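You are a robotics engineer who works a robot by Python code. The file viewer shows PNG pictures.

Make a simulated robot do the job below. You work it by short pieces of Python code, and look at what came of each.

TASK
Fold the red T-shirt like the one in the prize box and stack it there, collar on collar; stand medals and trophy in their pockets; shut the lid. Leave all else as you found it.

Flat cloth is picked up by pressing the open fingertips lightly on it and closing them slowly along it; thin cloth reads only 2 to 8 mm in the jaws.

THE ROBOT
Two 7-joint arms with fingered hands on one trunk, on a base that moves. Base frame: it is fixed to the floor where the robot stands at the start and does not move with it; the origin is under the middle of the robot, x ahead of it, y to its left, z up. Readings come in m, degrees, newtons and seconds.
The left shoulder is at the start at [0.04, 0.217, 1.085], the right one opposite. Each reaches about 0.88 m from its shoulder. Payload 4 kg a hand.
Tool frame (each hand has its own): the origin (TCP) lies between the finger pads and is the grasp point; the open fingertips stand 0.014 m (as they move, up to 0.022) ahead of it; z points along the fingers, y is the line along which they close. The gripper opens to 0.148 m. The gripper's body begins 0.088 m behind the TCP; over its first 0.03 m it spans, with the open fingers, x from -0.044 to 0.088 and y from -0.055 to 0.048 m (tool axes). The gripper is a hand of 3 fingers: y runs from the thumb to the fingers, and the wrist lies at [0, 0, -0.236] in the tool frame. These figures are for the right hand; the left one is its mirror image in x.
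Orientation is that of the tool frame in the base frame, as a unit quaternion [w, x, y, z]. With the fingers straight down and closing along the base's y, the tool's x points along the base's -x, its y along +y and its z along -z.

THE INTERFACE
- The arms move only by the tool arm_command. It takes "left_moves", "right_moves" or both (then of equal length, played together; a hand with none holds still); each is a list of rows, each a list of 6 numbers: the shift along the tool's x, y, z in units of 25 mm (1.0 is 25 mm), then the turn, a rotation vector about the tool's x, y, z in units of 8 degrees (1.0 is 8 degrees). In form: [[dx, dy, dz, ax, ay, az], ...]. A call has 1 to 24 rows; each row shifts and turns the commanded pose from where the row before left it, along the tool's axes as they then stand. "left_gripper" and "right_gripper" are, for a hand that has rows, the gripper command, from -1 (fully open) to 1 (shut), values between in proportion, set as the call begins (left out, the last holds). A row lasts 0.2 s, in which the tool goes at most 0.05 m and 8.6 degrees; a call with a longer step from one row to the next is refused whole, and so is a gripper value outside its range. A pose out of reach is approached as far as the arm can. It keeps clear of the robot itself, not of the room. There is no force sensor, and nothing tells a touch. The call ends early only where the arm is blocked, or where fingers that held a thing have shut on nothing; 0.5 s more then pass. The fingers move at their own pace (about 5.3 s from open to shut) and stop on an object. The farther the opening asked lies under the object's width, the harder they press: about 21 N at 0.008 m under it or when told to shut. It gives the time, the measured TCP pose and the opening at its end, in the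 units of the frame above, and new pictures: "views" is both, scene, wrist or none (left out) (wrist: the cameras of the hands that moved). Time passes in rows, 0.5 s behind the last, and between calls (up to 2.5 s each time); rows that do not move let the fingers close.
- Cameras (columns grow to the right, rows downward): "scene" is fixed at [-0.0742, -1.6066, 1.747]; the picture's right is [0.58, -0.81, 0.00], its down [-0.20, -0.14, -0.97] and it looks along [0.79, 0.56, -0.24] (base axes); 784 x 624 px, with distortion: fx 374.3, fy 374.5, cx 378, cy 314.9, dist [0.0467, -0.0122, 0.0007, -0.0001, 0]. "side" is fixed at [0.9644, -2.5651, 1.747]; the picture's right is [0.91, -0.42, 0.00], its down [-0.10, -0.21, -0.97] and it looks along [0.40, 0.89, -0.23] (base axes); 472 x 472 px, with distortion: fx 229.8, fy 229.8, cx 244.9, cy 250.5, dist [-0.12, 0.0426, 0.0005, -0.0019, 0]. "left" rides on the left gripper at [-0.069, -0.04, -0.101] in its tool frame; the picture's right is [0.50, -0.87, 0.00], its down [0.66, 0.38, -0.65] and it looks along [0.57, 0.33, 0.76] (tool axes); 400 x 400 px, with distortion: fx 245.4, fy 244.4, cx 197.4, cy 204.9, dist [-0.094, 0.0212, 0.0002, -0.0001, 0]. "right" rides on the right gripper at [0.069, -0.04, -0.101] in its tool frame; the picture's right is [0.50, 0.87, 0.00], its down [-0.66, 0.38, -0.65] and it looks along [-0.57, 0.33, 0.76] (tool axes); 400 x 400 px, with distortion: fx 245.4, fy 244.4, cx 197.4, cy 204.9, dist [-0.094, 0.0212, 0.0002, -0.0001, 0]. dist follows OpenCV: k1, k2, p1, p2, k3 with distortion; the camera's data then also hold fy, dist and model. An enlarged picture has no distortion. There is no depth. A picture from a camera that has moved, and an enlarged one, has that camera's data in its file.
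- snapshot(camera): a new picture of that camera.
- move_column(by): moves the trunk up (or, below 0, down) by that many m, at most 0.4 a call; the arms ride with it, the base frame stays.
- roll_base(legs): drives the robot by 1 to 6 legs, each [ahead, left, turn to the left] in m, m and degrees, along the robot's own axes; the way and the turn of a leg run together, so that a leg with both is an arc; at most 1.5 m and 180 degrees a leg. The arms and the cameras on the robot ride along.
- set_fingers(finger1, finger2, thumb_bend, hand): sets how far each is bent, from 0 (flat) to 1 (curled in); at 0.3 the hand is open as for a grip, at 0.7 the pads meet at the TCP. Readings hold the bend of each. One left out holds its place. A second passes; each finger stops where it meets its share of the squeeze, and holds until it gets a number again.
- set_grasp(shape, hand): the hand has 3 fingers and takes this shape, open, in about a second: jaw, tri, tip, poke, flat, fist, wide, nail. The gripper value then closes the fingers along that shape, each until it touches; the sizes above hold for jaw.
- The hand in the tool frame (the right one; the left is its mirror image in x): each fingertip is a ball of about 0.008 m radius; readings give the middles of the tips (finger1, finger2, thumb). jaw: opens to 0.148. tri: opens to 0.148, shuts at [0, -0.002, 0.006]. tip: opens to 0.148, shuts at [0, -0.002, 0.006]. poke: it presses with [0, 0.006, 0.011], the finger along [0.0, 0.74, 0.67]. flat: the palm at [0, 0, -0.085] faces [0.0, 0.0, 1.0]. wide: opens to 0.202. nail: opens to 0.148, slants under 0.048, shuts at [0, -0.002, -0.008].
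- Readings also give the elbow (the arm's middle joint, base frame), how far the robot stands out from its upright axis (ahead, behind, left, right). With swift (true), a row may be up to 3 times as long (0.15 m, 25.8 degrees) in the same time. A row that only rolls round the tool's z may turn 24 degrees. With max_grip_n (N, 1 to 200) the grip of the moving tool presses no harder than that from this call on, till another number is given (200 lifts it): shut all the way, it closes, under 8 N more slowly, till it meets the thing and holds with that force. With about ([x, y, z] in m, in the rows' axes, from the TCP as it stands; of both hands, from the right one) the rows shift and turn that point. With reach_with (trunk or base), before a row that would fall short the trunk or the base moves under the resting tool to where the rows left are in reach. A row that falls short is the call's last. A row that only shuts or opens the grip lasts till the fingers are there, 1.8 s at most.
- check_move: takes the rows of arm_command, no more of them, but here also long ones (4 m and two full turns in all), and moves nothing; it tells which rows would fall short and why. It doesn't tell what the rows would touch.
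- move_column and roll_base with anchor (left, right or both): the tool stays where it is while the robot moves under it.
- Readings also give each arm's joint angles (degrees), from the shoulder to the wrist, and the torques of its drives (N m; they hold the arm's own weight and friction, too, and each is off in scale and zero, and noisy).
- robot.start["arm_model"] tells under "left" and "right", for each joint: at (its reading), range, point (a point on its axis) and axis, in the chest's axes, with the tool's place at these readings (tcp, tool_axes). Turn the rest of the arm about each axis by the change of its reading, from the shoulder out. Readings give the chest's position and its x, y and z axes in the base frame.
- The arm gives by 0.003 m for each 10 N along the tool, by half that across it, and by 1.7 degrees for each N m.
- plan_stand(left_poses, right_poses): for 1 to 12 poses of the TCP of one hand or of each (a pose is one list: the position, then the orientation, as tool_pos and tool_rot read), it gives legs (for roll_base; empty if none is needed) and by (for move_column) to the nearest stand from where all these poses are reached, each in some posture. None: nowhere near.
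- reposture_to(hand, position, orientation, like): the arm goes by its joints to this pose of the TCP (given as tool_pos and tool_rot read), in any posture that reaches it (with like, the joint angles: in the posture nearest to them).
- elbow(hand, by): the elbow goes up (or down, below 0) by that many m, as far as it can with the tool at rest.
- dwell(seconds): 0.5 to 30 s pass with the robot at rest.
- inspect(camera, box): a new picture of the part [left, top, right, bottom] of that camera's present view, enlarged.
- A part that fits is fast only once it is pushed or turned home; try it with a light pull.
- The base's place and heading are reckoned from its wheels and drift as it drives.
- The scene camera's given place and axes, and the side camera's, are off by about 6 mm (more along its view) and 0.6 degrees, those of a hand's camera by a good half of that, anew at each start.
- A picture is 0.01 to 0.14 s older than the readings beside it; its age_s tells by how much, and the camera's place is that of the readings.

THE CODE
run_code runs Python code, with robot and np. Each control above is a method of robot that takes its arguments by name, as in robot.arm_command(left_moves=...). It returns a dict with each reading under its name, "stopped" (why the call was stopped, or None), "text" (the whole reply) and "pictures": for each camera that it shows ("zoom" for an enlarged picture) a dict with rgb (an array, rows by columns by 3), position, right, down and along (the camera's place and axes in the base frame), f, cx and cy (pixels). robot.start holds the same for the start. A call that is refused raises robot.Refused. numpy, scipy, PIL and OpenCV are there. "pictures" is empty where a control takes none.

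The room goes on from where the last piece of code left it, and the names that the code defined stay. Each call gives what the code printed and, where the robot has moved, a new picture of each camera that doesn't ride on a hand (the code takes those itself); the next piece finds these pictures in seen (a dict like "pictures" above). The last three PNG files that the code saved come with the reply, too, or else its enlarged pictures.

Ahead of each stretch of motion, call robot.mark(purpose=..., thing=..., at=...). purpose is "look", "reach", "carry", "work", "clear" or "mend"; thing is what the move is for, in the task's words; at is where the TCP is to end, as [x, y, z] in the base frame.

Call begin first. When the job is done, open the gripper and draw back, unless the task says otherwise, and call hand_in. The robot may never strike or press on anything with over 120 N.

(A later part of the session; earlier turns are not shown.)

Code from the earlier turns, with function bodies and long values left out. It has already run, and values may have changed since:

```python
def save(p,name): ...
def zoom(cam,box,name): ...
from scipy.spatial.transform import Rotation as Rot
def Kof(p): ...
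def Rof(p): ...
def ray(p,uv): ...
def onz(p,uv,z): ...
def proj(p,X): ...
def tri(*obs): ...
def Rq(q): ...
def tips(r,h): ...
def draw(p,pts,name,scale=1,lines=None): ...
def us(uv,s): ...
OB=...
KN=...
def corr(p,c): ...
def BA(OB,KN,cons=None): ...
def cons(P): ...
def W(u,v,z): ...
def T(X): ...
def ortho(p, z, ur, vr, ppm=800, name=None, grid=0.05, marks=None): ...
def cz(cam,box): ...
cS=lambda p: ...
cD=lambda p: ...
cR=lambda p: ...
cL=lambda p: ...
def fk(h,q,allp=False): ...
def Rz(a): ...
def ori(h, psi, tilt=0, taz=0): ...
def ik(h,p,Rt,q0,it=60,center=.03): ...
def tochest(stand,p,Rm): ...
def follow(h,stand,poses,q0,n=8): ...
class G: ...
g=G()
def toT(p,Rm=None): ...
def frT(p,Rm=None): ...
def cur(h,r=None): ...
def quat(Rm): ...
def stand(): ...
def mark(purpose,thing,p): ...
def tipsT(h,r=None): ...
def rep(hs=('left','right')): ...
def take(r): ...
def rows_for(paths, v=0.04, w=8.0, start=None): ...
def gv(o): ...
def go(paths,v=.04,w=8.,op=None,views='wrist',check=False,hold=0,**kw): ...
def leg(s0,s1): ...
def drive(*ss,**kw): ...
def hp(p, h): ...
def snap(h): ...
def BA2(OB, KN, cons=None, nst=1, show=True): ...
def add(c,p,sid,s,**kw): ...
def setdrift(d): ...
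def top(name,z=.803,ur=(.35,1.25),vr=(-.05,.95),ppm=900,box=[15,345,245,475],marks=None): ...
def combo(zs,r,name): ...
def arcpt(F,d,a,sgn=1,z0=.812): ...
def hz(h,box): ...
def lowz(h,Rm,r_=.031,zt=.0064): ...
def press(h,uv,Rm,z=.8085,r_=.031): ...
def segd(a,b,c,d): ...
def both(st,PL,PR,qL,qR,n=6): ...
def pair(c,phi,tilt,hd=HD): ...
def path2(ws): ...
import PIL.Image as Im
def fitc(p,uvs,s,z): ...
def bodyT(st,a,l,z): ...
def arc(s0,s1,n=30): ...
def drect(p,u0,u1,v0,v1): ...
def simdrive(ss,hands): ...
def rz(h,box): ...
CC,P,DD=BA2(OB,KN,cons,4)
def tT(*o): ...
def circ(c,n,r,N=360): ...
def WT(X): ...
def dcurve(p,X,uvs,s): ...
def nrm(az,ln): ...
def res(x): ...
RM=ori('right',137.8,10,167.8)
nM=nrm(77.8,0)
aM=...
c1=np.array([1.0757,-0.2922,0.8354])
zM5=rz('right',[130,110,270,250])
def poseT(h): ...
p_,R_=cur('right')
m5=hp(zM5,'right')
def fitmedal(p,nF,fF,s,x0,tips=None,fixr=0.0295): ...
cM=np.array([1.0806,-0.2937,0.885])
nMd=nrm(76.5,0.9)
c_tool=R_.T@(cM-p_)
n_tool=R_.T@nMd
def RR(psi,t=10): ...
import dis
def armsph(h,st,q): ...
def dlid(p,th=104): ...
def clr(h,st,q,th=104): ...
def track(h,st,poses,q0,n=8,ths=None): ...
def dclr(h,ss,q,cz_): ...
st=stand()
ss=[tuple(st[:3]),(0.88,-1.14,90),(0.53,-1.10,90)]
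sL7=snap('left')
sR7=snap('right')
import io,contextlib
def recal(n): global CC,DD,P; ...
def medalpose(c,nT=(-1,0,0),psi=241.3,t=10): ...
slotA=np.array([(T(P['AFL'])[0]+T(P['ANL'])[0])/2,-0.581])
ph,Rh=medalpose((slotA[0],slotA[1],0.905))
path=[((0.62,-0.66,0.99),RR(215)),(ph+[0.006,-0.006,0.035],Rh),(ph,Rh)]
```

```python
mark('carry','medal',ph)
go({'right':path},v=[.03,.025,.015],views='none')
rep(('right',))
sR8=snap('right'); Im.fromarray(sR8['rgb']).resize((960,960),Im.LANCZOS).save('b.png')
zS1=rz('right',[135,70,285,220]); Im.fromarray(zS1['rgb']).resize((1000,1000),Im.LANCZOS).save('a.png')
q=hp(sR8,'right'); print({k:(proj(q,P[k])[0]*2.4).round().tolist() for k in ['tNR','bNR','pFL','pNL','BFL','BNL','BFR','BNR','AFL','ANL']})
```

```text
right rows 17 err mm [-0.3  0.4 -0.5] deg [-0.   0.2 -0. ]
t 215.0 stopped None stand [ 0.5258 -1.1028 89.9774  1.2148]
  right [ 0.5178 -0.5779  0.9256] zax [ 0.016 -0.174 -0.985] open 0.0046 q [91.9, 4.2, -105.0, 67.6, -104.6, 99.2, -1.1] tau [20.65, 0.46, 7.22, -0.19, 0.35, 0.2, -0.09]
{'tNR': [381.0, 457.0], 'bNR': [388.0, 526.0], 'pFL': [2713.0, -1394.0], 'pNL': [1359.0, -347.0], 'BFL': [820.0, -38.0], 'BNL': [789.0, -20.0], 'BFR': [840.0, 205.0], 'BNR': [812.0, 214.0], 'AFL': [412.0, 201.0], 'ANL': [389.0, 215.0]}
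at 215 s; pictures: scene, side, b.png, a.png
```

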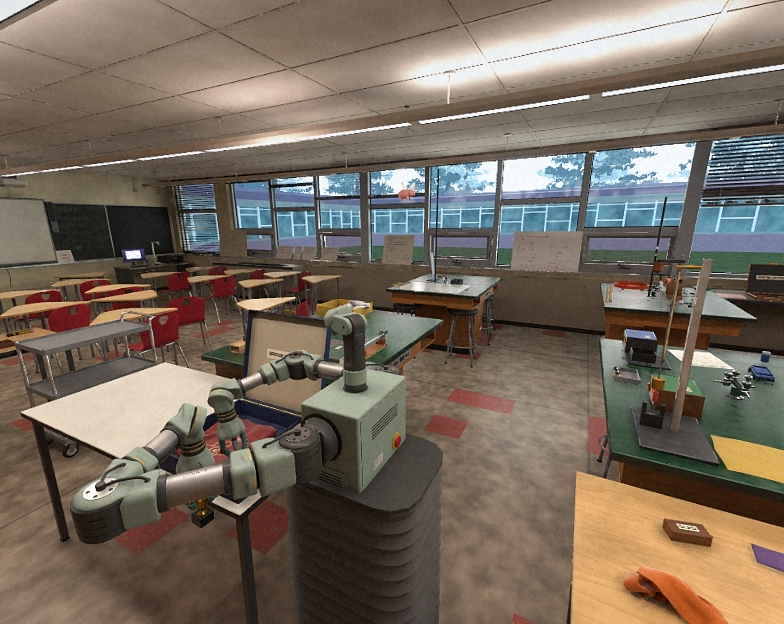

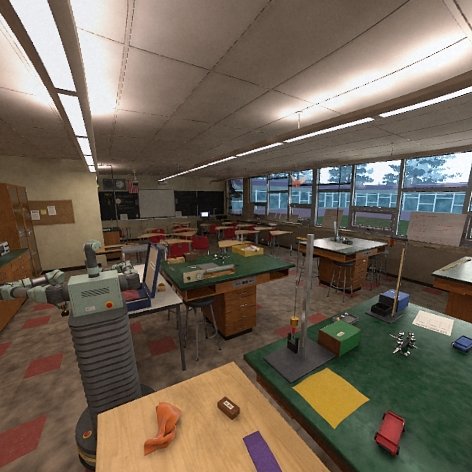

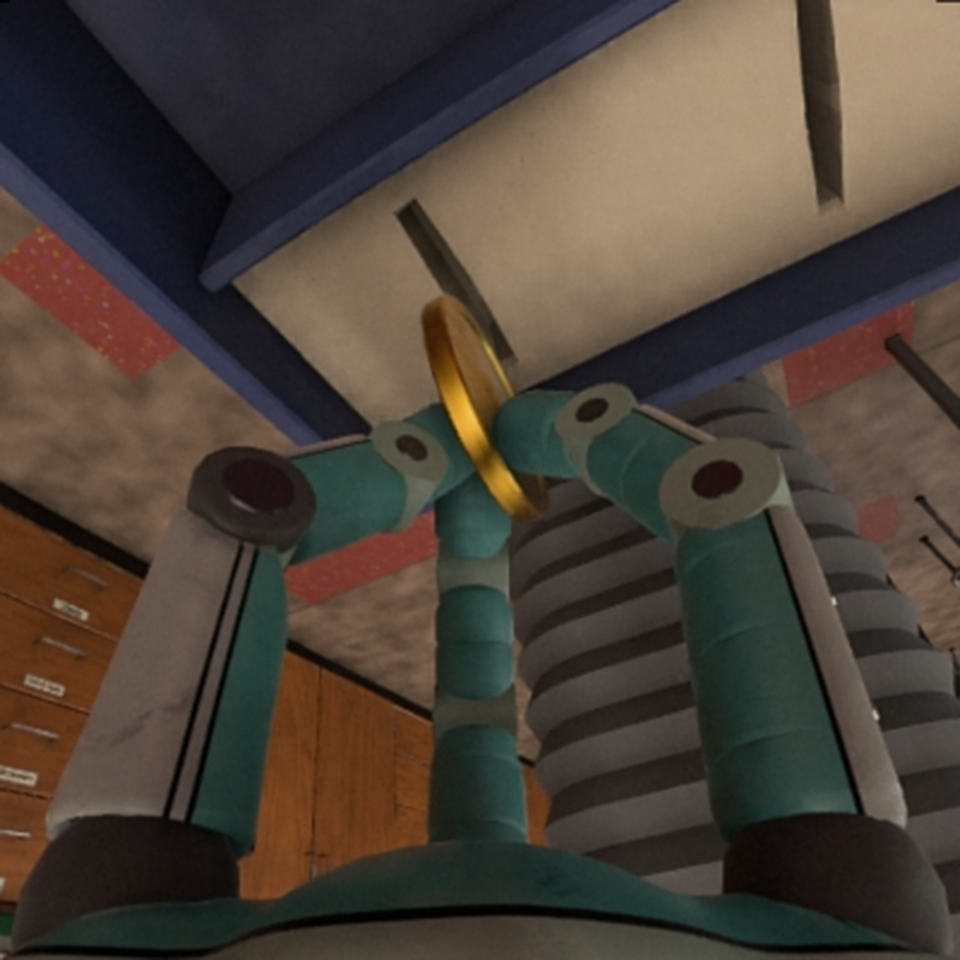

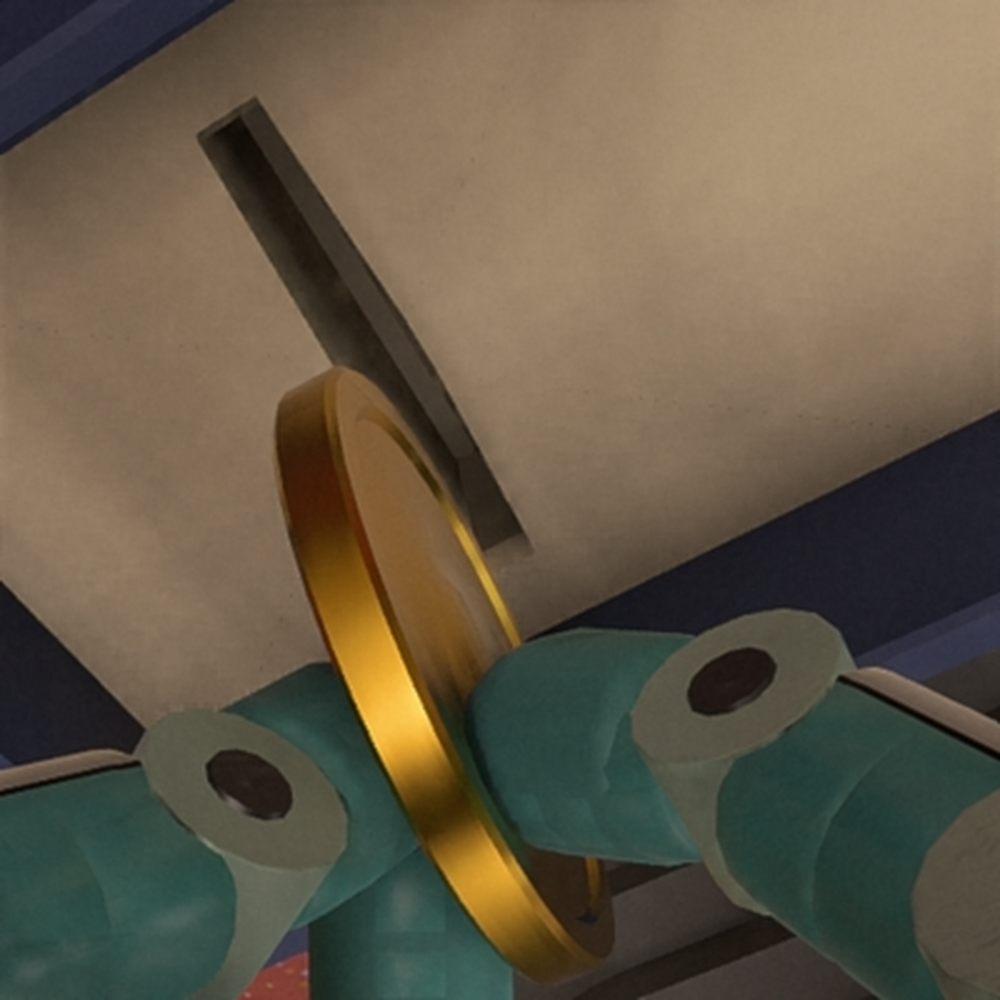

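```python
s1=hp(zS1,'right'); p_,R_=cur('right')
for zt in (0.852,0.853):
    c=np.array([T(onz(s1,us(uv,2.5),zt)) for uv in [(257,96),(196,135),(535,551)]]); print(zt,c.round(4).tolist())
s8=hp(sR8,'right'); print('B',[T(onz(s8,us(uv,2.4),0.8525)).round(4).tolist() for uv in [(846,205),(820,215)]])
nF=[(330,372),(322,420),(333,500),(362,600),(405,700),(455,800),(510,890),(560,950),(590,965),(375,385),(420,450),(465,525),(500,595),(520,640),(603,870),(613,930)]
fF=[(277,410),(277,480),(297,570),(335,670),(385,780),(440,875),(495,945),(535,980)]
f=fitmedal(s1,nF,fF,2.5,[0.5226,-0.581,0.905,180,0,0.0295,0.004],tipsT('right')); print(f.x.round(4),f.fun.round(1))
f2=fitmedal(s1,nF,fF,2.5,[0.5226,-0.581,0.905,180,0,0.0295,0.004]); print(f2.x.round(4),f2.fun.round(1))
print('pred',(p_+R_@c_tool).round(4),(R_@n_tool).round(4)); print(tipsT('right'))
```

```text
0.852 [[0.5276, -0.5491, 0.852], [0.5203, -0.5492, 0.852], [0.5275, -0.6143, 0.852]]
0.853 [[0.5277, -0.5488, 0.853], [0.5205, -0.5488, 0.853], [0.5277, -0.6135, 0.853]]
B [[0.6376, -0.6139, 0.8525], [0.6297, -0.6131, 0.8525]]
[  0.5236  -0.5875   0.8996 178.9711  -0.3937   0.0302   0.0045] [ 1.2 -1.   0.   0.9  0.  -0.2 -0.1  0.5  1.2  2.6 -0.1 -0.5 -1.  -1.4  0.7  2.4  0.8  0.   0.2 -0.8 -0.6 -0.7 -1.1  0.9  3.7  5. ]
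[  0.5249  -0.5839   0.9039 178.9001  -0.1371   0.0295   0.0042] [-0.4 -1.4  0.1  1.2  0.4  0.2  0.1  0.1 -0.5  2.2 -0.2 -0.5 -1.  -1.3  0.1  1.4 -0.   0.1  0.7 -0.1  0.1 -0.1 -0.8  0.1  0. ]
pred [ 0.5222 -0.5806  0.9045] [-1.      0.0007  0.0034]
[[ 0.5304 -0.5789  0.9205]
 [ 0.5132 -0.584   0.923 ]
 [ 0.5143 -0.5741  0.9195]]
at 215 s; pictures: none, as the robot has not moved
```

```python
from PIL import ImageDraw
def over(p,curves,name,s=2.5):
    im=Im.fromarray(p['rgb']).resize((int(p['rgb'].shape[1]*s),int(p['rgb'].shape[0]*s)),Im.LANCZOS); d=ImageDraw.Draw(im)
    for X,col in curves:
        C=(proj(p,WT(X))+0.5)*s-0.5; d.line([tuple(c) for c in C],fill=col,width=1)
    im.save(name)
def mcurves(c,n,col,t=0.0042,r=0.0295): return [(circ(c-n*t/2,n,r,90),col),(circ(c+n*t/2,n,r,90),col)]
over(s1,mcurves(p_+R_@c_tool,R_@n_tool,'cyan')+mcurves(f2.x[:3],nrm(*f2.x[3:5]),'lime'),'a.png')
over(m5,mcurves(cM,nMd,'cyan'),'b.png')
print({k:zS1[k] for k in ('f','cx','cy')},{k:zM5[k] for k in ('f','cx','cy')})
print(R_.T@(T(s1['position'])-p_), CC['R'])
```

```text
{'f': 627.5, 'cx': 165.8, 'cy': 360.6} {'f': 685.1, 'cx': 192.3, 'cy': 272.2}
[ 0.0722 -0.0389 -0.1016] [-0.0042  0.0015  0.0066 -0.     -0.0006 -0.0017]
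at 215 s; pictures: a.png, b.png
```

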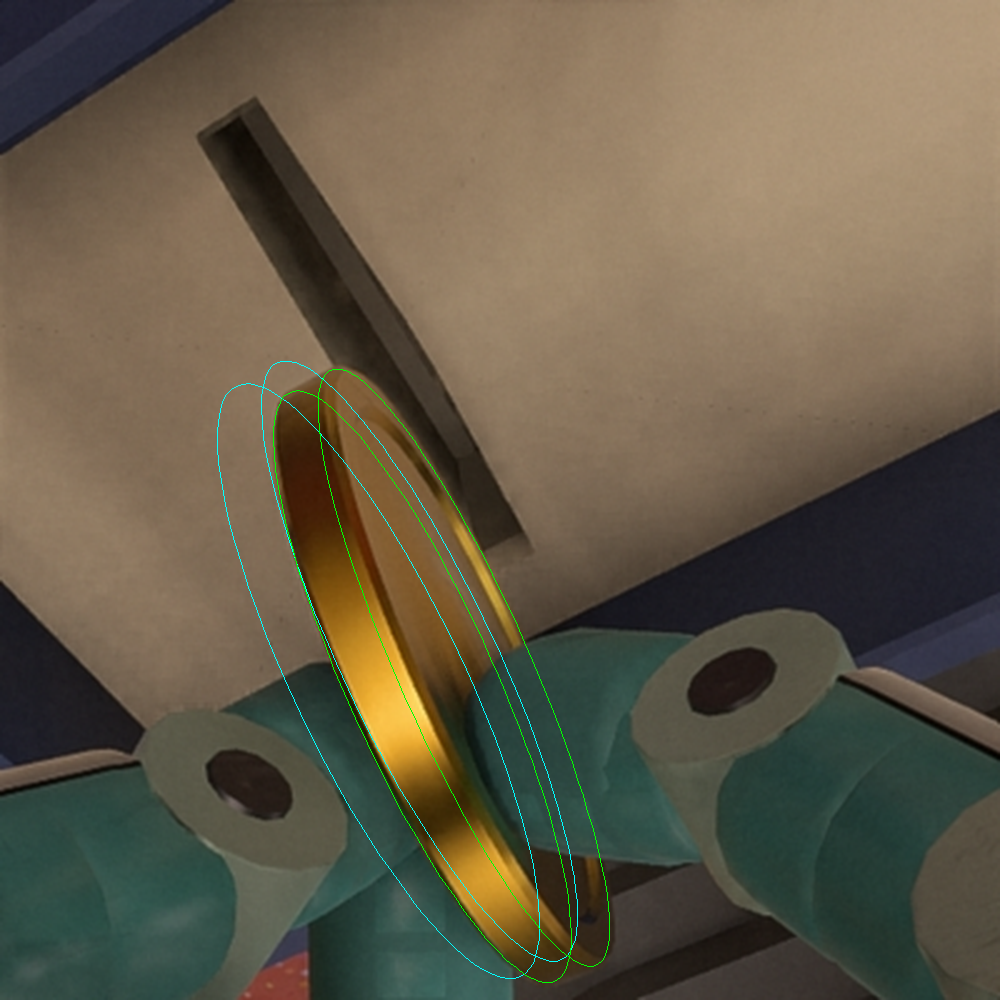

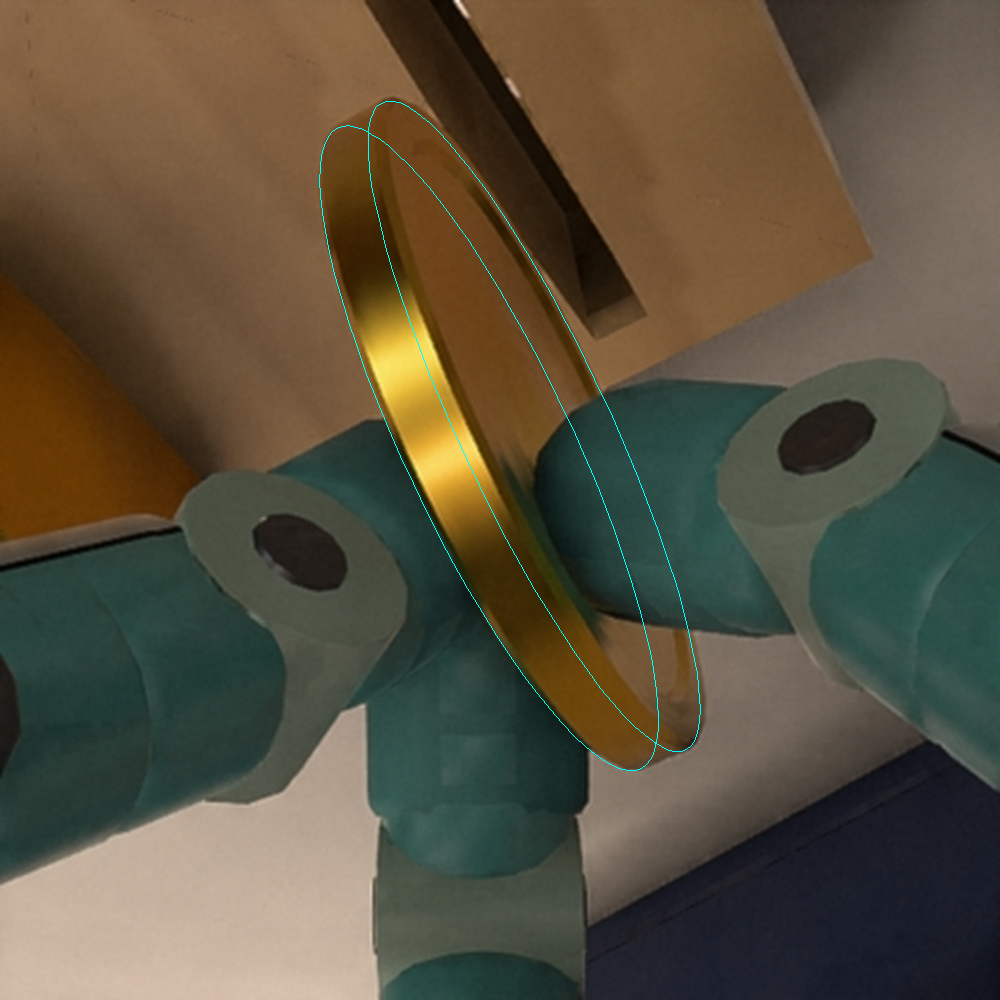

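```python
r=robot.inspect(camera='right',box=[135,70,285,220]); print(r.keys()); print(r['text'][:1500])
print(g.r['right_tool_pos'],g.r['right_tool_rot'])
def camtool(pic,rr=None):
    rr=rr or g.r; q=rr['right_tool_rot']; Rm=Rot.from_quat([q[1],q[2],q[3],q[0]]).as_matrix()
    return (Rm.T@(np.array(pic['position'])-np.array(rr['right_tool_pos']))).round(4),(Rm.T@np.array(pic['along'])).round(4),(Rm.T@np.array(pic['right'])).round(4)
print(camtool(zS1),camtool(sR8),camtool(r['pictures']['zoom']))
dis.dis(corr)
```

```text
dict_keys(['stopped', 'text', '2.56 times; it has an f, cx and cy of its own', 'pictures'])
2.56 times; it has an f, cx and cy of its own
[0.615, -0.4959, 0.9256] [0.087, 0.947, 0.309, -0.012]
(array([ 0.0709, -0.0381, -0.1007]), array([-0.5655,  0.3283,  0.7566]), array([ 0.5016,  0.8652, -0.0004])) (array([ 0.0709, -0.0381, -0.1007]), array([-0.5655,  0.3283,  0.7566]), array([ 0.5016,  0.8652, -0.0004])) (array([ 0.0709, -0.0381, -0.1007]), array([-0.5655,  0.3283,  0.7566]), array([ 0.5016,  0.8652, -0.0004]))
 32           RESUME                   0

 33           LOAD_GLOBAL              1 (dict + NULL)
              LOAD_FAST                0 (p)
              CALL                     1
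              STORE_FAST               2 (q)
              LOAD_GLOBAL              3 (Rof + NULL)
              LOAD_FAST                0 (p)
              CALL                     1
              STORE_FAST_LOAD_FAST    51 (M, M)
              LOAD_GLOBAL              4 (Rot)
              LOAD_ATTR                7 (from_rotvec + NULL|self)
              LOAD_FAST                1 (c)
              LOAD_CONST               0 (None)
              LOAD_CONST               1 (3)
              BINARY_SLICE
              CALL                     1
              LOAD_ATTR                9 (as_matrix + NULL|self)
              CALL                     0
              BINARY_OP                4 (@)
              STORE_FAST               3 (M)

 34           LOAD_GLOBAL             10 (np)
              LOAD_ATTR               13 (array + NULL|self)
              LOAD_FAST                0 (p)
              LOAD_CONST               2 ('position')
              BINARY_SUBSCR
              CALL                     1
              LOAD_GLOBAL              3 (Rof + NULL)
              LOAD_FAST                0 (p)
              CALL                     1
              LOAD_FAST                1 (c)
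              LOAD_CONST               1 (3)
              LOAD_CONST               3 (6)
              BINARY_SLICE
              BINARY_OP                4 (@)
              BINARY_OP                0 (+)
              LOAD_FAST                2 (q)
              LOAD_CONST               2 ('position')
              STORE_SUBSCR
              LOAD_FAST                3 (M)
              LOAD_ATTR               14 (T)
              UNPACK_SEQUENCE          3
              LOAD_FAST                2 (q)
              LOAD_CONST               4 ('right')
              STORE_SUBSCR
              LOAD_FAST                2 (q)
              LOAD_CONST               5 ('down')
              STORE_SUBSCR
              LOAD_FAST                2 (q)
              LOAD_CONST               6 ('along')
              STORE_SUBSCR
              LOAD_FAST                2 (q)
              RETURN_VALUE
at 215 s; pictures: 317_zoom.png
```

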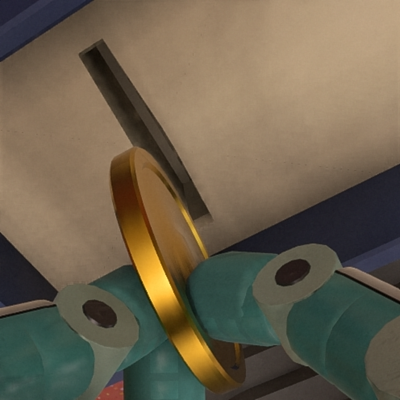

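```python
r=robot.snapshot(camera='right'); print(r.keys())
cmd_keep=dict(g.cmd)
r=robot.dwell(seconds=0.5); take(r); rep(('right',)); print(g.r['right_tool_pos'],g.r['right_tool_rot'])
zS1b=rz('right',[135,70,285,220]); print(camtool(zS1),camtool(zS1b)); print(tipsT('right')); print(g.cmd)
```

```text
dict_keys(['stopped', 'text', 'taken', 'pictures'])
t 215.5 stopped None stand [ 0.5258 -1.1028 89.9774  1.2148]
  right [ 0.5188 -0.5777  0.926 ] zax [ 0.016 -0.174 -0.985] open 0.0046 q [91.9, 4.3, -105.0, 67.6, -104.6, 99.2, -1.1] tau [20.94, 0.23, 7.26, -0.63, 0.33, 0.18, -0.09]
[0.616, -0.4956, 0.926] [0.087, 0.947, 0.309, -0.012]
(array([ 0.0699, -0.0385, -0.1003]), array([-0.5655,  0.3283,  0.7566]), array([ 0.5016,  0.8652, -0.0004])) (array([ 0.0709, -0.0382, -0.1007]), array([-0.5657,  0.3286,  0.7563]), array([ 0.5015,  0.8651, -0.0006]))
[[ 0.5315 -0.5787  0.9209]
 [ 0.5143 -0.5838  0.9234]
 [ 0.5153 -0.5739  0.9199]]
{'right': (array([ 0.5181, -0.5783,  0.9261]), array([[ 0.8566,  0.5157,  0.0193],
       [ 0.5108, -0.842 , -0.1736],
       [-0.0733,  0.1586, -0.9846]]))}
at 216 s; pictures: scene, side, 320_zoom.png
```

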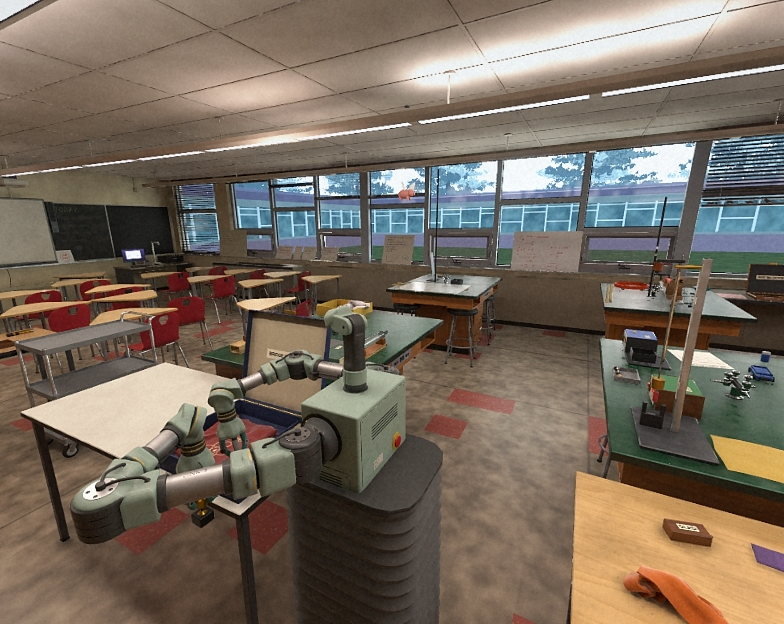

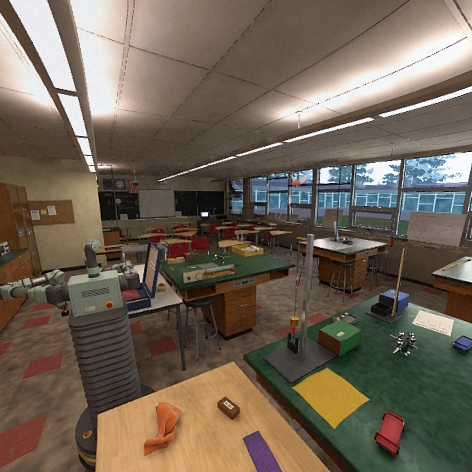

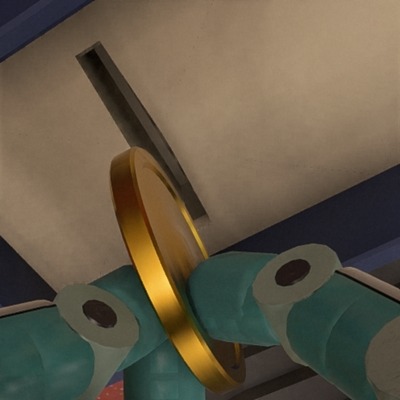

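```python
Rh2=Rz(1.1)@Rh
p2=np.array([0.5169,-0.5755,0.906])
mark('carry','medal',(0.5169,-0.5755,0.881))
go({'right':[(p2,Rh2)]},v=.008,hold=1,views='none'); rep(('right',))
zS2=rz('right',[135,70,285,220]); Im.fromarray(zS2['rgb']).resize((1000,1000),Im.LANCZOS).save('a.png'); print(camtool(zS2))
```

```text
right rows 4 err mm [1.3 0.5 0. ] deg [-0.3 -0.  -0.1]
t 216.6 stopped None stand [ 0.5258 -1.1028 89.9774  1.2147]
  right [ 0.5182 -0.575   0.906 ] zax [ 0.023 -0.179 -0.984] open 0.0046 q [90.0, 3.3, -105.8, 65.3, -105.0, 98.0, -2.8] tau [20.33, -0.9, 6.67, -0.63, 0.24, 0.05, -0.11]
(array([ 0.0708, -0.0378, -0.1007]), array([-0.5662,  0.3271,  0.7566]), array([0.5019, 0.8649, 0.0017]))
at 217 s; pictures: scene, side, a.png
```

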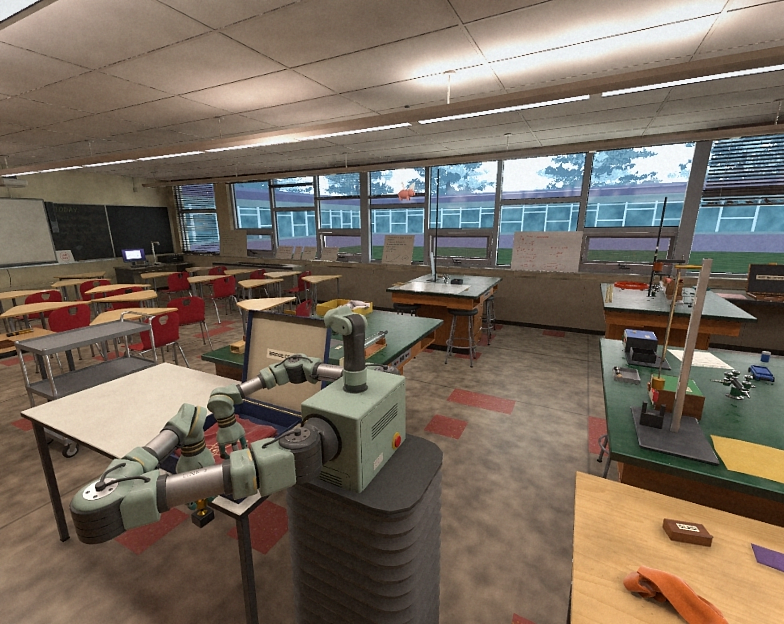

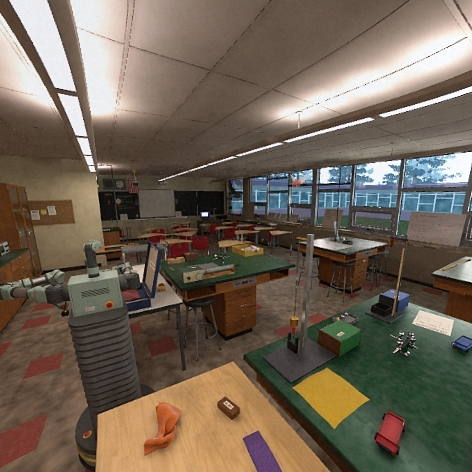

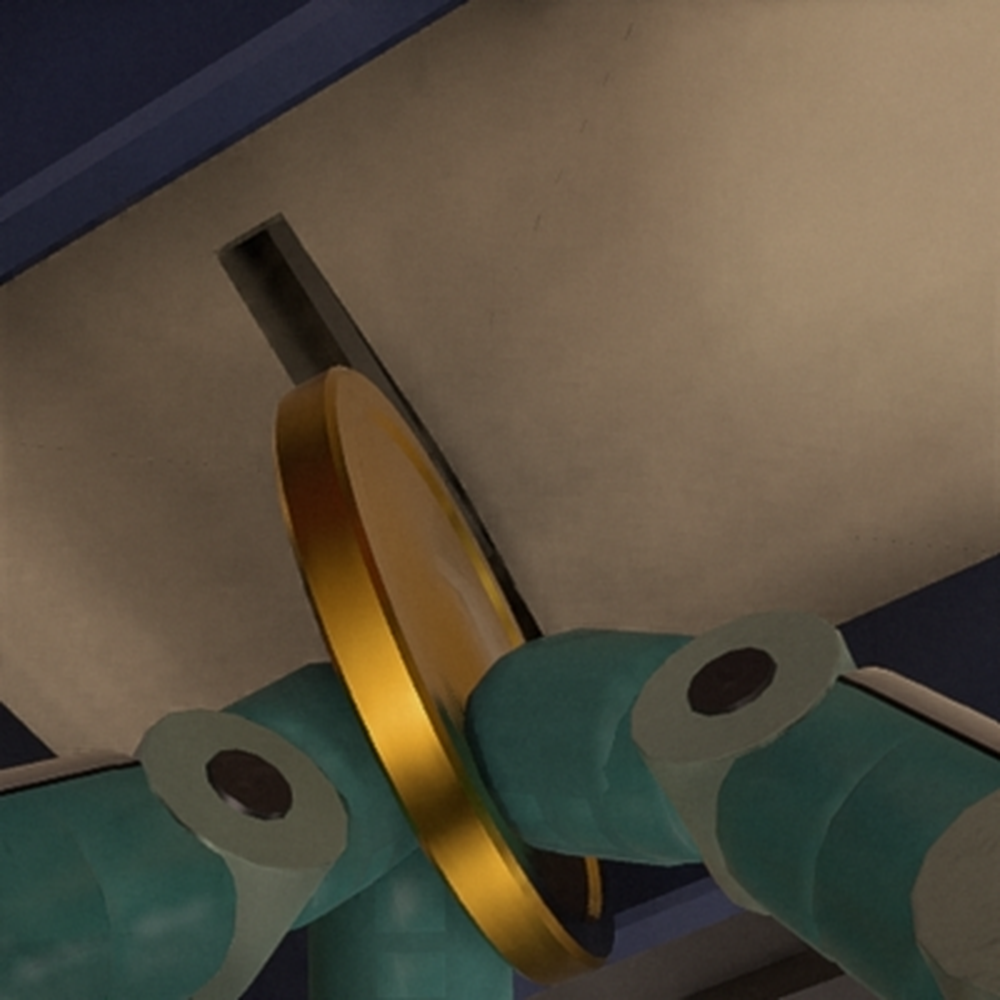

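```python
s2=hp(zS2,'right')
print([T(onz(s2,us(uv,2.5),0.8525)).round(4).tolist() for uv in [(282,212),(216,251),(543,635),(440,447)]])
print(tT((s1,us((257,96),2.5)),(s2,us((282,212),2.5))))
f2=fitmedal(s2,nF,fF,2.5,[0.5226,-0.581,0.885,180,0,0.0295,0.004]); print(f2.x.round(4))
```

```text
[[0.5278, -0.549, 0.8525], [0.5206, -0.549, 0.8525], [0.528, -0.608, 0.8525], [0.529, -0.5787, 0.8525]]
(array([ 0.5277, -0.549 ,  0.8523]), ([0.0001, 0.0001],))
[  0.5255  -0.5812   0.8844 179.9078  -0.2477   0.0295   0.0042]
at 217 s; pictures: none, as the robot has not moved
```

```python
go({'right':[((0.5155,-0.5755,0.902),Rh2),((0.5155,-0.5755,0.886),Rh2)]},v=[.004,.005],views='none'); rep(('right',))
zS3=rz('right',[135,70,285,220]); Im.fromarray(zS3['rgb']).resize((1000,1000),Im.LANCZOS).save('a.png')
```

```text
right rows 6 err mm [ 1.3 -0.1 -0.1] deg [-0.3 -0.  -0.1]
t 218.4 stopped None stand [ 0.5258 -1.1028 89.9774  1.2147]
  right [ 0.5168 -0.5756  0.8859] zax [ 0.023 -0.179 -0.984] open 0.0046 q [87.9, 2.7, -106.3, 64.0, -105.6, 96.4, -2.6] tau [20.22, -0.93, 6.95, -0.08, 0.29, 0.05, 0.02]
at 218 s; pictures: scene, side, a.png
```

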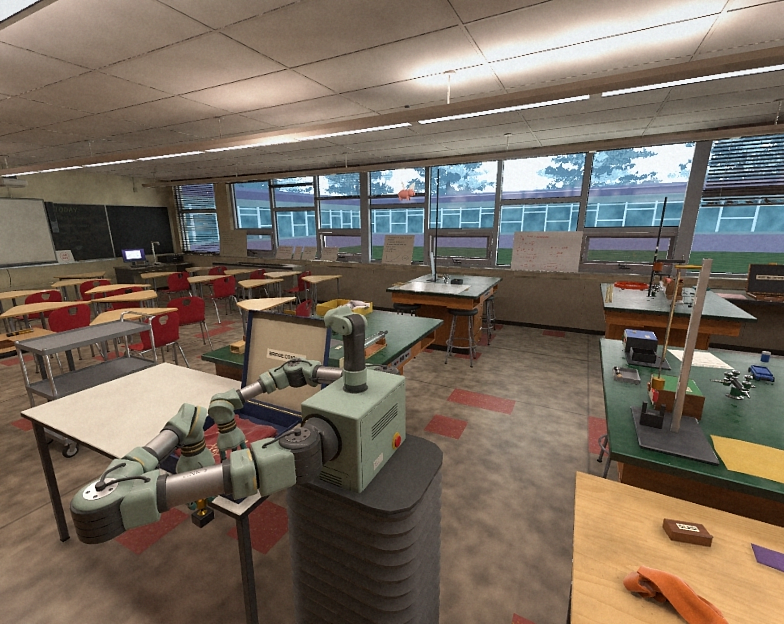

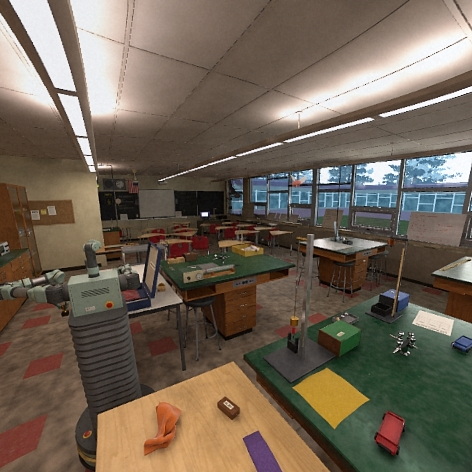

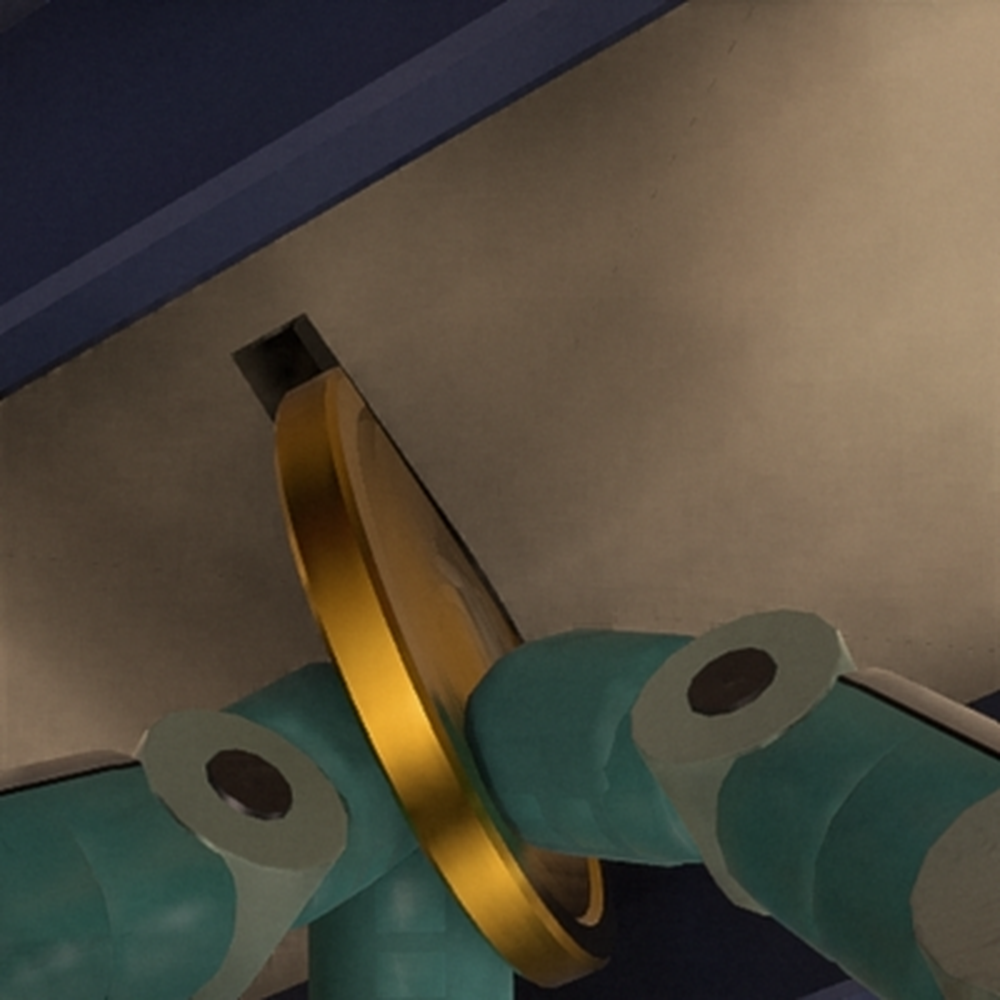

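```python
go({'right':[((0.5155,-0.5755,0.879),Rh2)]},v=.003,views='none'); rep(('right',))
zS4=rz('right',[135,70,285,220]); Im.fromarray(zS4['rgb']).resize((1000,1000),Im.LANCZOS).save('a.png')
```

```text
right rows 3 err mm [1.3 0.6 0.7] deg [-0.3 -0.  -0.1]
t 219.3 stopped None stand [ 0.5258 -1.1028 89.9774  1.2148]
  right [ 0.5168 -0.5749  0.8797] zax [ 0.023 -0.179 -0.984] open 0.0046 q [87.3, 2.5, -106.5, 63.3, -105.7, 95.9, -2.8] tau [19.87, -1.23, 6.5, -0.46, 0.28, 0.02, -0.09]
at 219 s; pictures: scene, side, a.png
```

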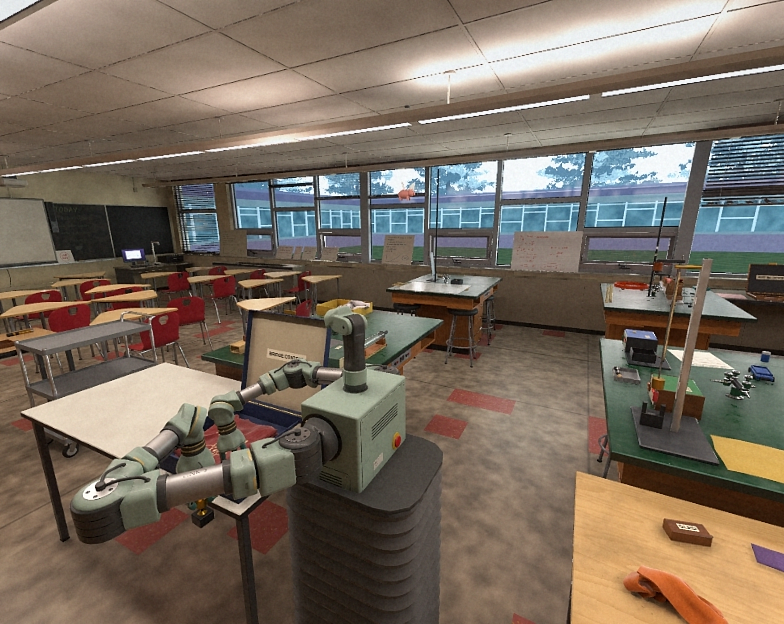

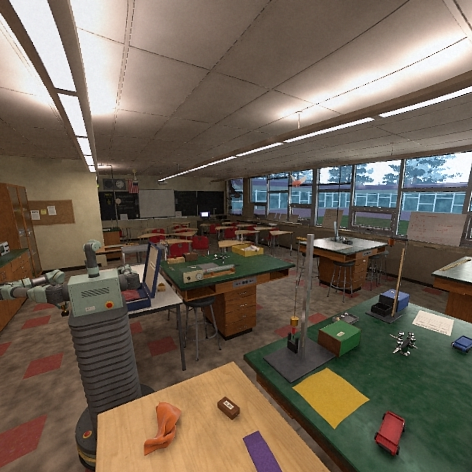

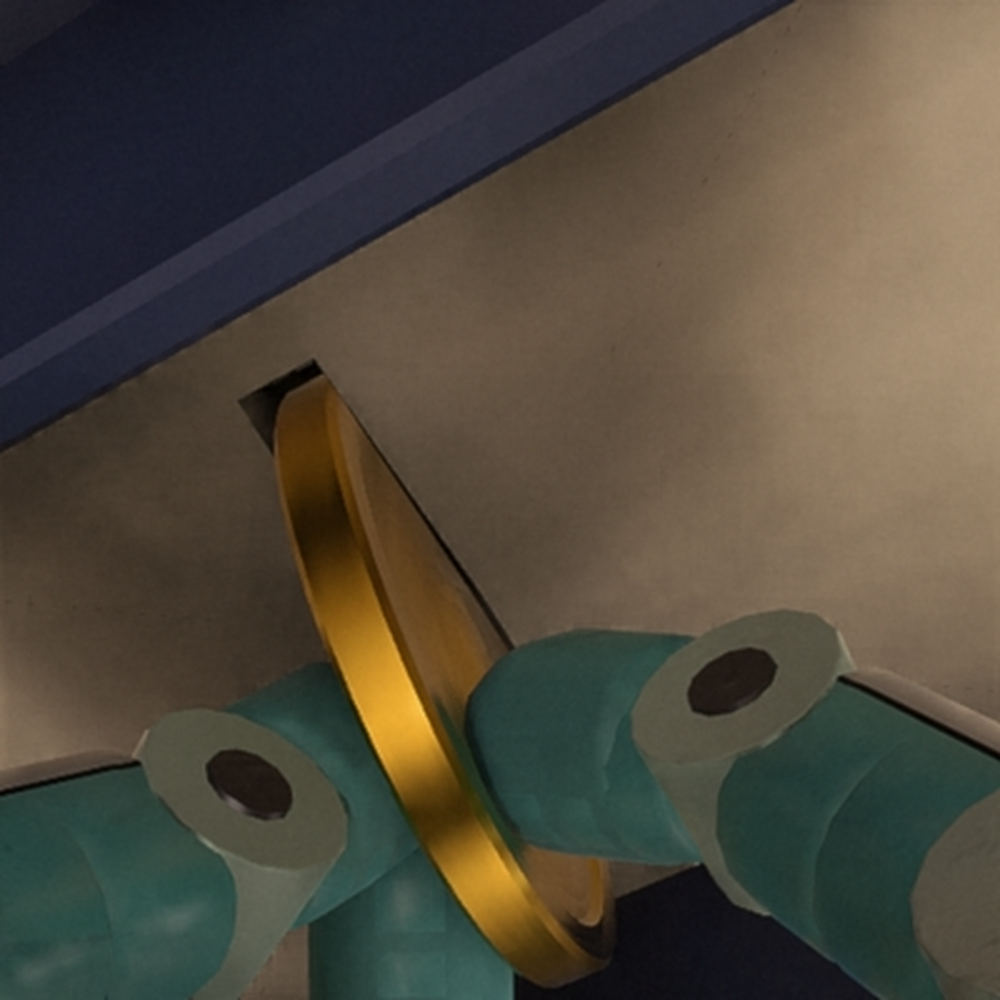

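```python
for z in (0.832,0.828,0.824): print(z,T(onz(s1,us((460,457),2.5),z)).round(4))
go({'right':[((0.5155,-0.5755,0.876),Rh2)]},v=.002,views='none'); rep(('right',))
zS4=rz('right',[135,70,285,220]); Im.fromarray(zS4['rgb']).resize((1000,1000),Im.LANCZOS).save('a.png')
```

```text
0.832 [ 0.5218 -0.6098  0.832 ]
0.828 [ 0.521  -0.6124  0.828 ]
0.824 [ 0.5202 -0.615   0.824 ]
right rows 2 err mm [1.  0.7 3.2] deg [-0.2  0.  -0.1]
t 219.9 stopped None stand [ 0.5258 -1.1028 89.9774  1.2148]
  right [ 0.5165 -0.5748  0.8792] zax [ 0.022 -0.177 -0.984] open 0.0046 q [87.2, 2.3, -106.5, 63.1, -105.7, 95.8, -2.9] tau [17.15, -1.33, 4.96, -0.19, 0.22, -0.13, -0.08]
at 220 s; pictures: scene, side, a.png
```

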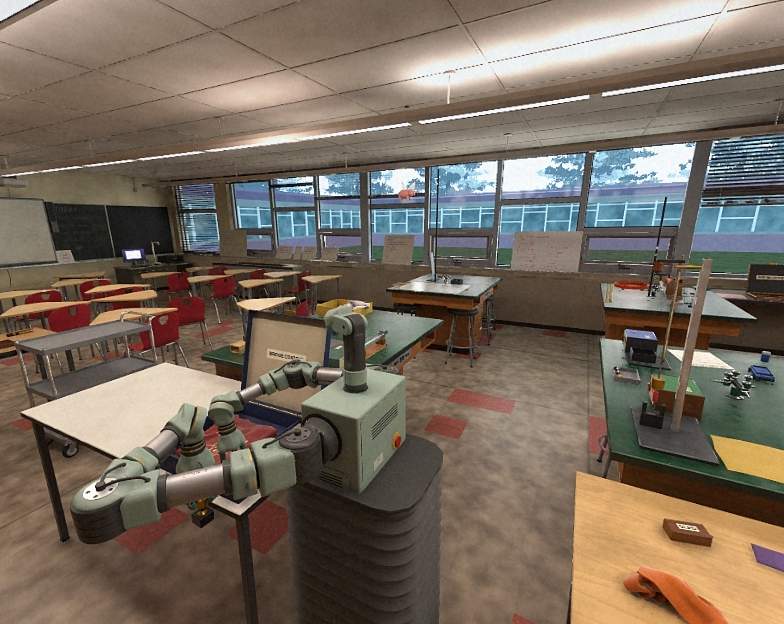

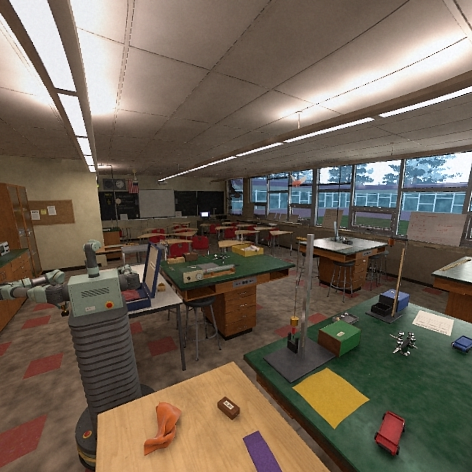

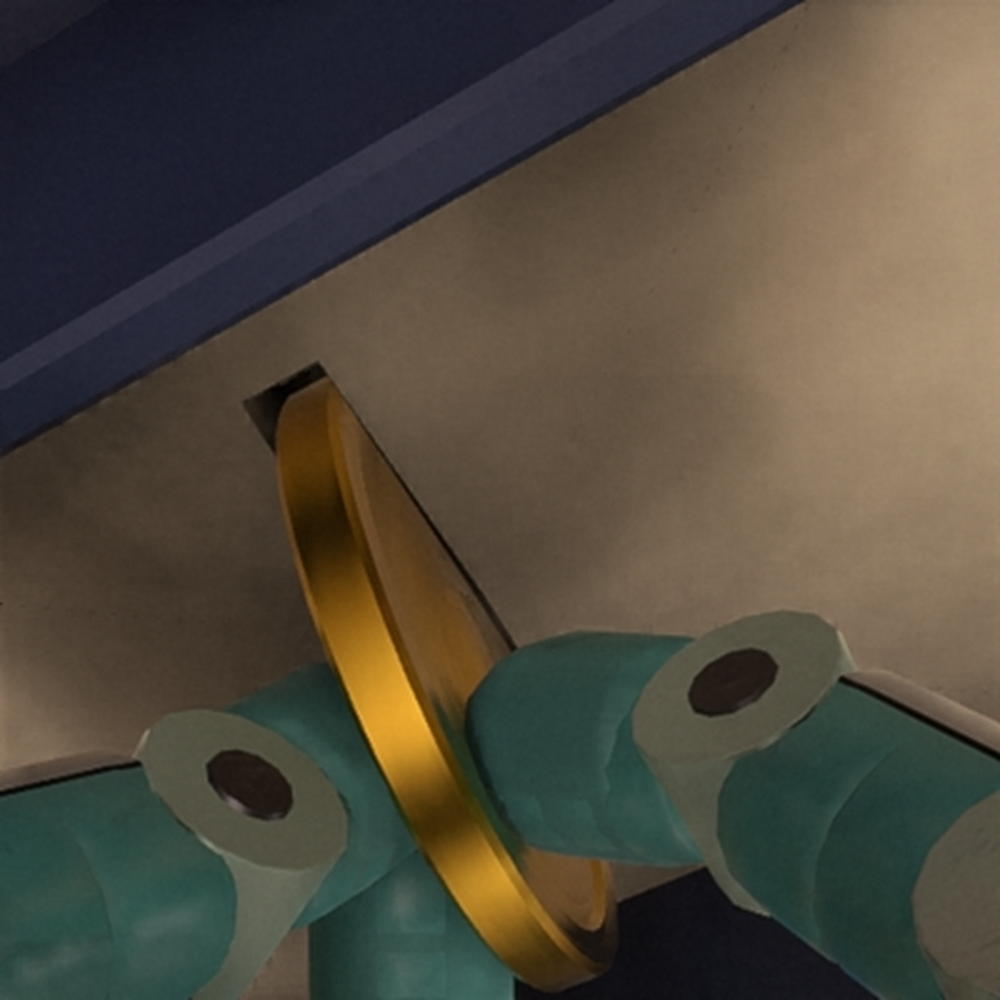

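```python
st=stand(); M2=(0.93,-0.937,100); mid=(0.93,-1.17,97)
pc=bodyT(st,0.335,-0.26,0.99); Rc=RR(137.8-10)
path=[((0.5165,-0.572,0.915),Rh2),((0.56,-0.61,0.97),RR(225)),(pc,Rc)]
q=track('right',st,path,g.r['right_joint angles'])
ss=[tuple(st[:3]),mid,M2]
dclr('right',ss,q,1.215); dclr('left',ss,g.r['left_joint angles'],1.215); simdrive(ss,{})
c2=c1+nM*0.060; pg2=c2+nM*0.0045+aM*0.022; print(c2,pg2,bodyT(M2,0.335,-0.26,0.99))
q=track('right',M2+(1.215,),[((1.115,-0.38,0.96),RM),(pg2+aM*0.05,RM),(pg2,RM)],q)
```

```text
right [ 0.516 -0.572  0.915] [  91.    2. -108.   61. -102.   98.   -6.] err 0.000 lid (np.float64(0.193), 'up')
   right [ 0.56 -0.61  0.97] [  98.   15. -105.   83.  -99.   95.   20.] err 0.000 lid (np.float64(0.135), 'up')
   right [ 0.786 -0.768  0.99 ] [  87.   69.  -85.  139. -119.   99.  121.] err 0.000 lid (np.float64(0.073), 'up')
   drive right [(np.float64(0.088), 'hand'), (np.float64(0.074), 'fore')]
   drive left [(np.float64(0.292), 'hand'), (np.float64(0.246), 'hand')]
[ 0.93 -1.17 97.  ] col-table 0.205 base-leg 0.171 back 0.120 {}
[  0.93   -0.937 100.   ] col-table 0.014 base-leg 0.070 back 0.120 {}
[ 1.0884 -0.2336  0.8354] [ 1.0931 -0.23    0.8571] [ 1.1279 -0.5619  0.99  ]
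   right [ 1.115 -0.38   0.96 ] [  88.   53.  -91.   97. -115.   93.   98.] err 0.000 lid (np.float64(0.069), 'fore')
   right [ 1.102 -0.232  0.906] [  85.   27.  -98.   38. -102.   89.   65.] err 0.000 lid (np.float64(0.069), 'fore')
   right [ 1.093 -0.23   0.857] [  80.   22.  -97.   29. -101.   86.   62.] err 0.000 lid (np.float64(0.069), 'fore')
at 220 s; pictures: none, as the robot has not moved
```

```python
mark('clear','medal',pc)
go({'right':[((0.5155,-0.5752,0.8795),Rh2)]},v=.004,op={'right':0.024},hold=3,views='none'); rep(('right',))
go({'right':[((0.5160,-0.571,0.915),Rh2)]},v=.015,op={'right':0.034},views='none')
zS5=rz('right',[135,70,285,220]); Im.fromarray(zS5['rgb']).resize((800,800),Im.LANCZOS).save('a.png')
go({'right':path[1:]},v=[.03,.035],views='none'); rep(('right',))
```

```text
right rows 4 err mm [ 1.   0.3 -0.3] deg [-0.3 -0.  -0.1]
t 221.2 stopped None stand [ 0.5258 -1.1028 89.9774  1.2148]
  right [ 0.5165 -0.5749  0.8792] zax [ 0.023 -0.179 -0.984] open 0.0238 q [87.2, 2.4, -106.5, 63.2, -105.7, 95.8, -2.8] tau [20.08, -0.81, 6.59, -0.02, 0.27, 0.13, -0.09]
right rows 3 err mm [ 1.4 -0.  -0.6] deg [-0.2  0.1 -0. ]
right rows 16 err mm [1.4 0.5 0.2] deg [0.1 0.  0. ]
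t 226.8 stopped None stand [ 0.5258 -1.1028 89.9774  1.2148]
  right [ 0.7873 -0.7674  0.9902] zax [-0.161  0.068 -0.985] open 0.0333 q [88.9, 69.9, -86.5, 140.2, -119.1, 98.2, 122.1] tau [9.02, -0.47, 6.55, 0.59, 0.15, -0.05, -0.03]
at 227 s; pictures: scene, side, a.png
```

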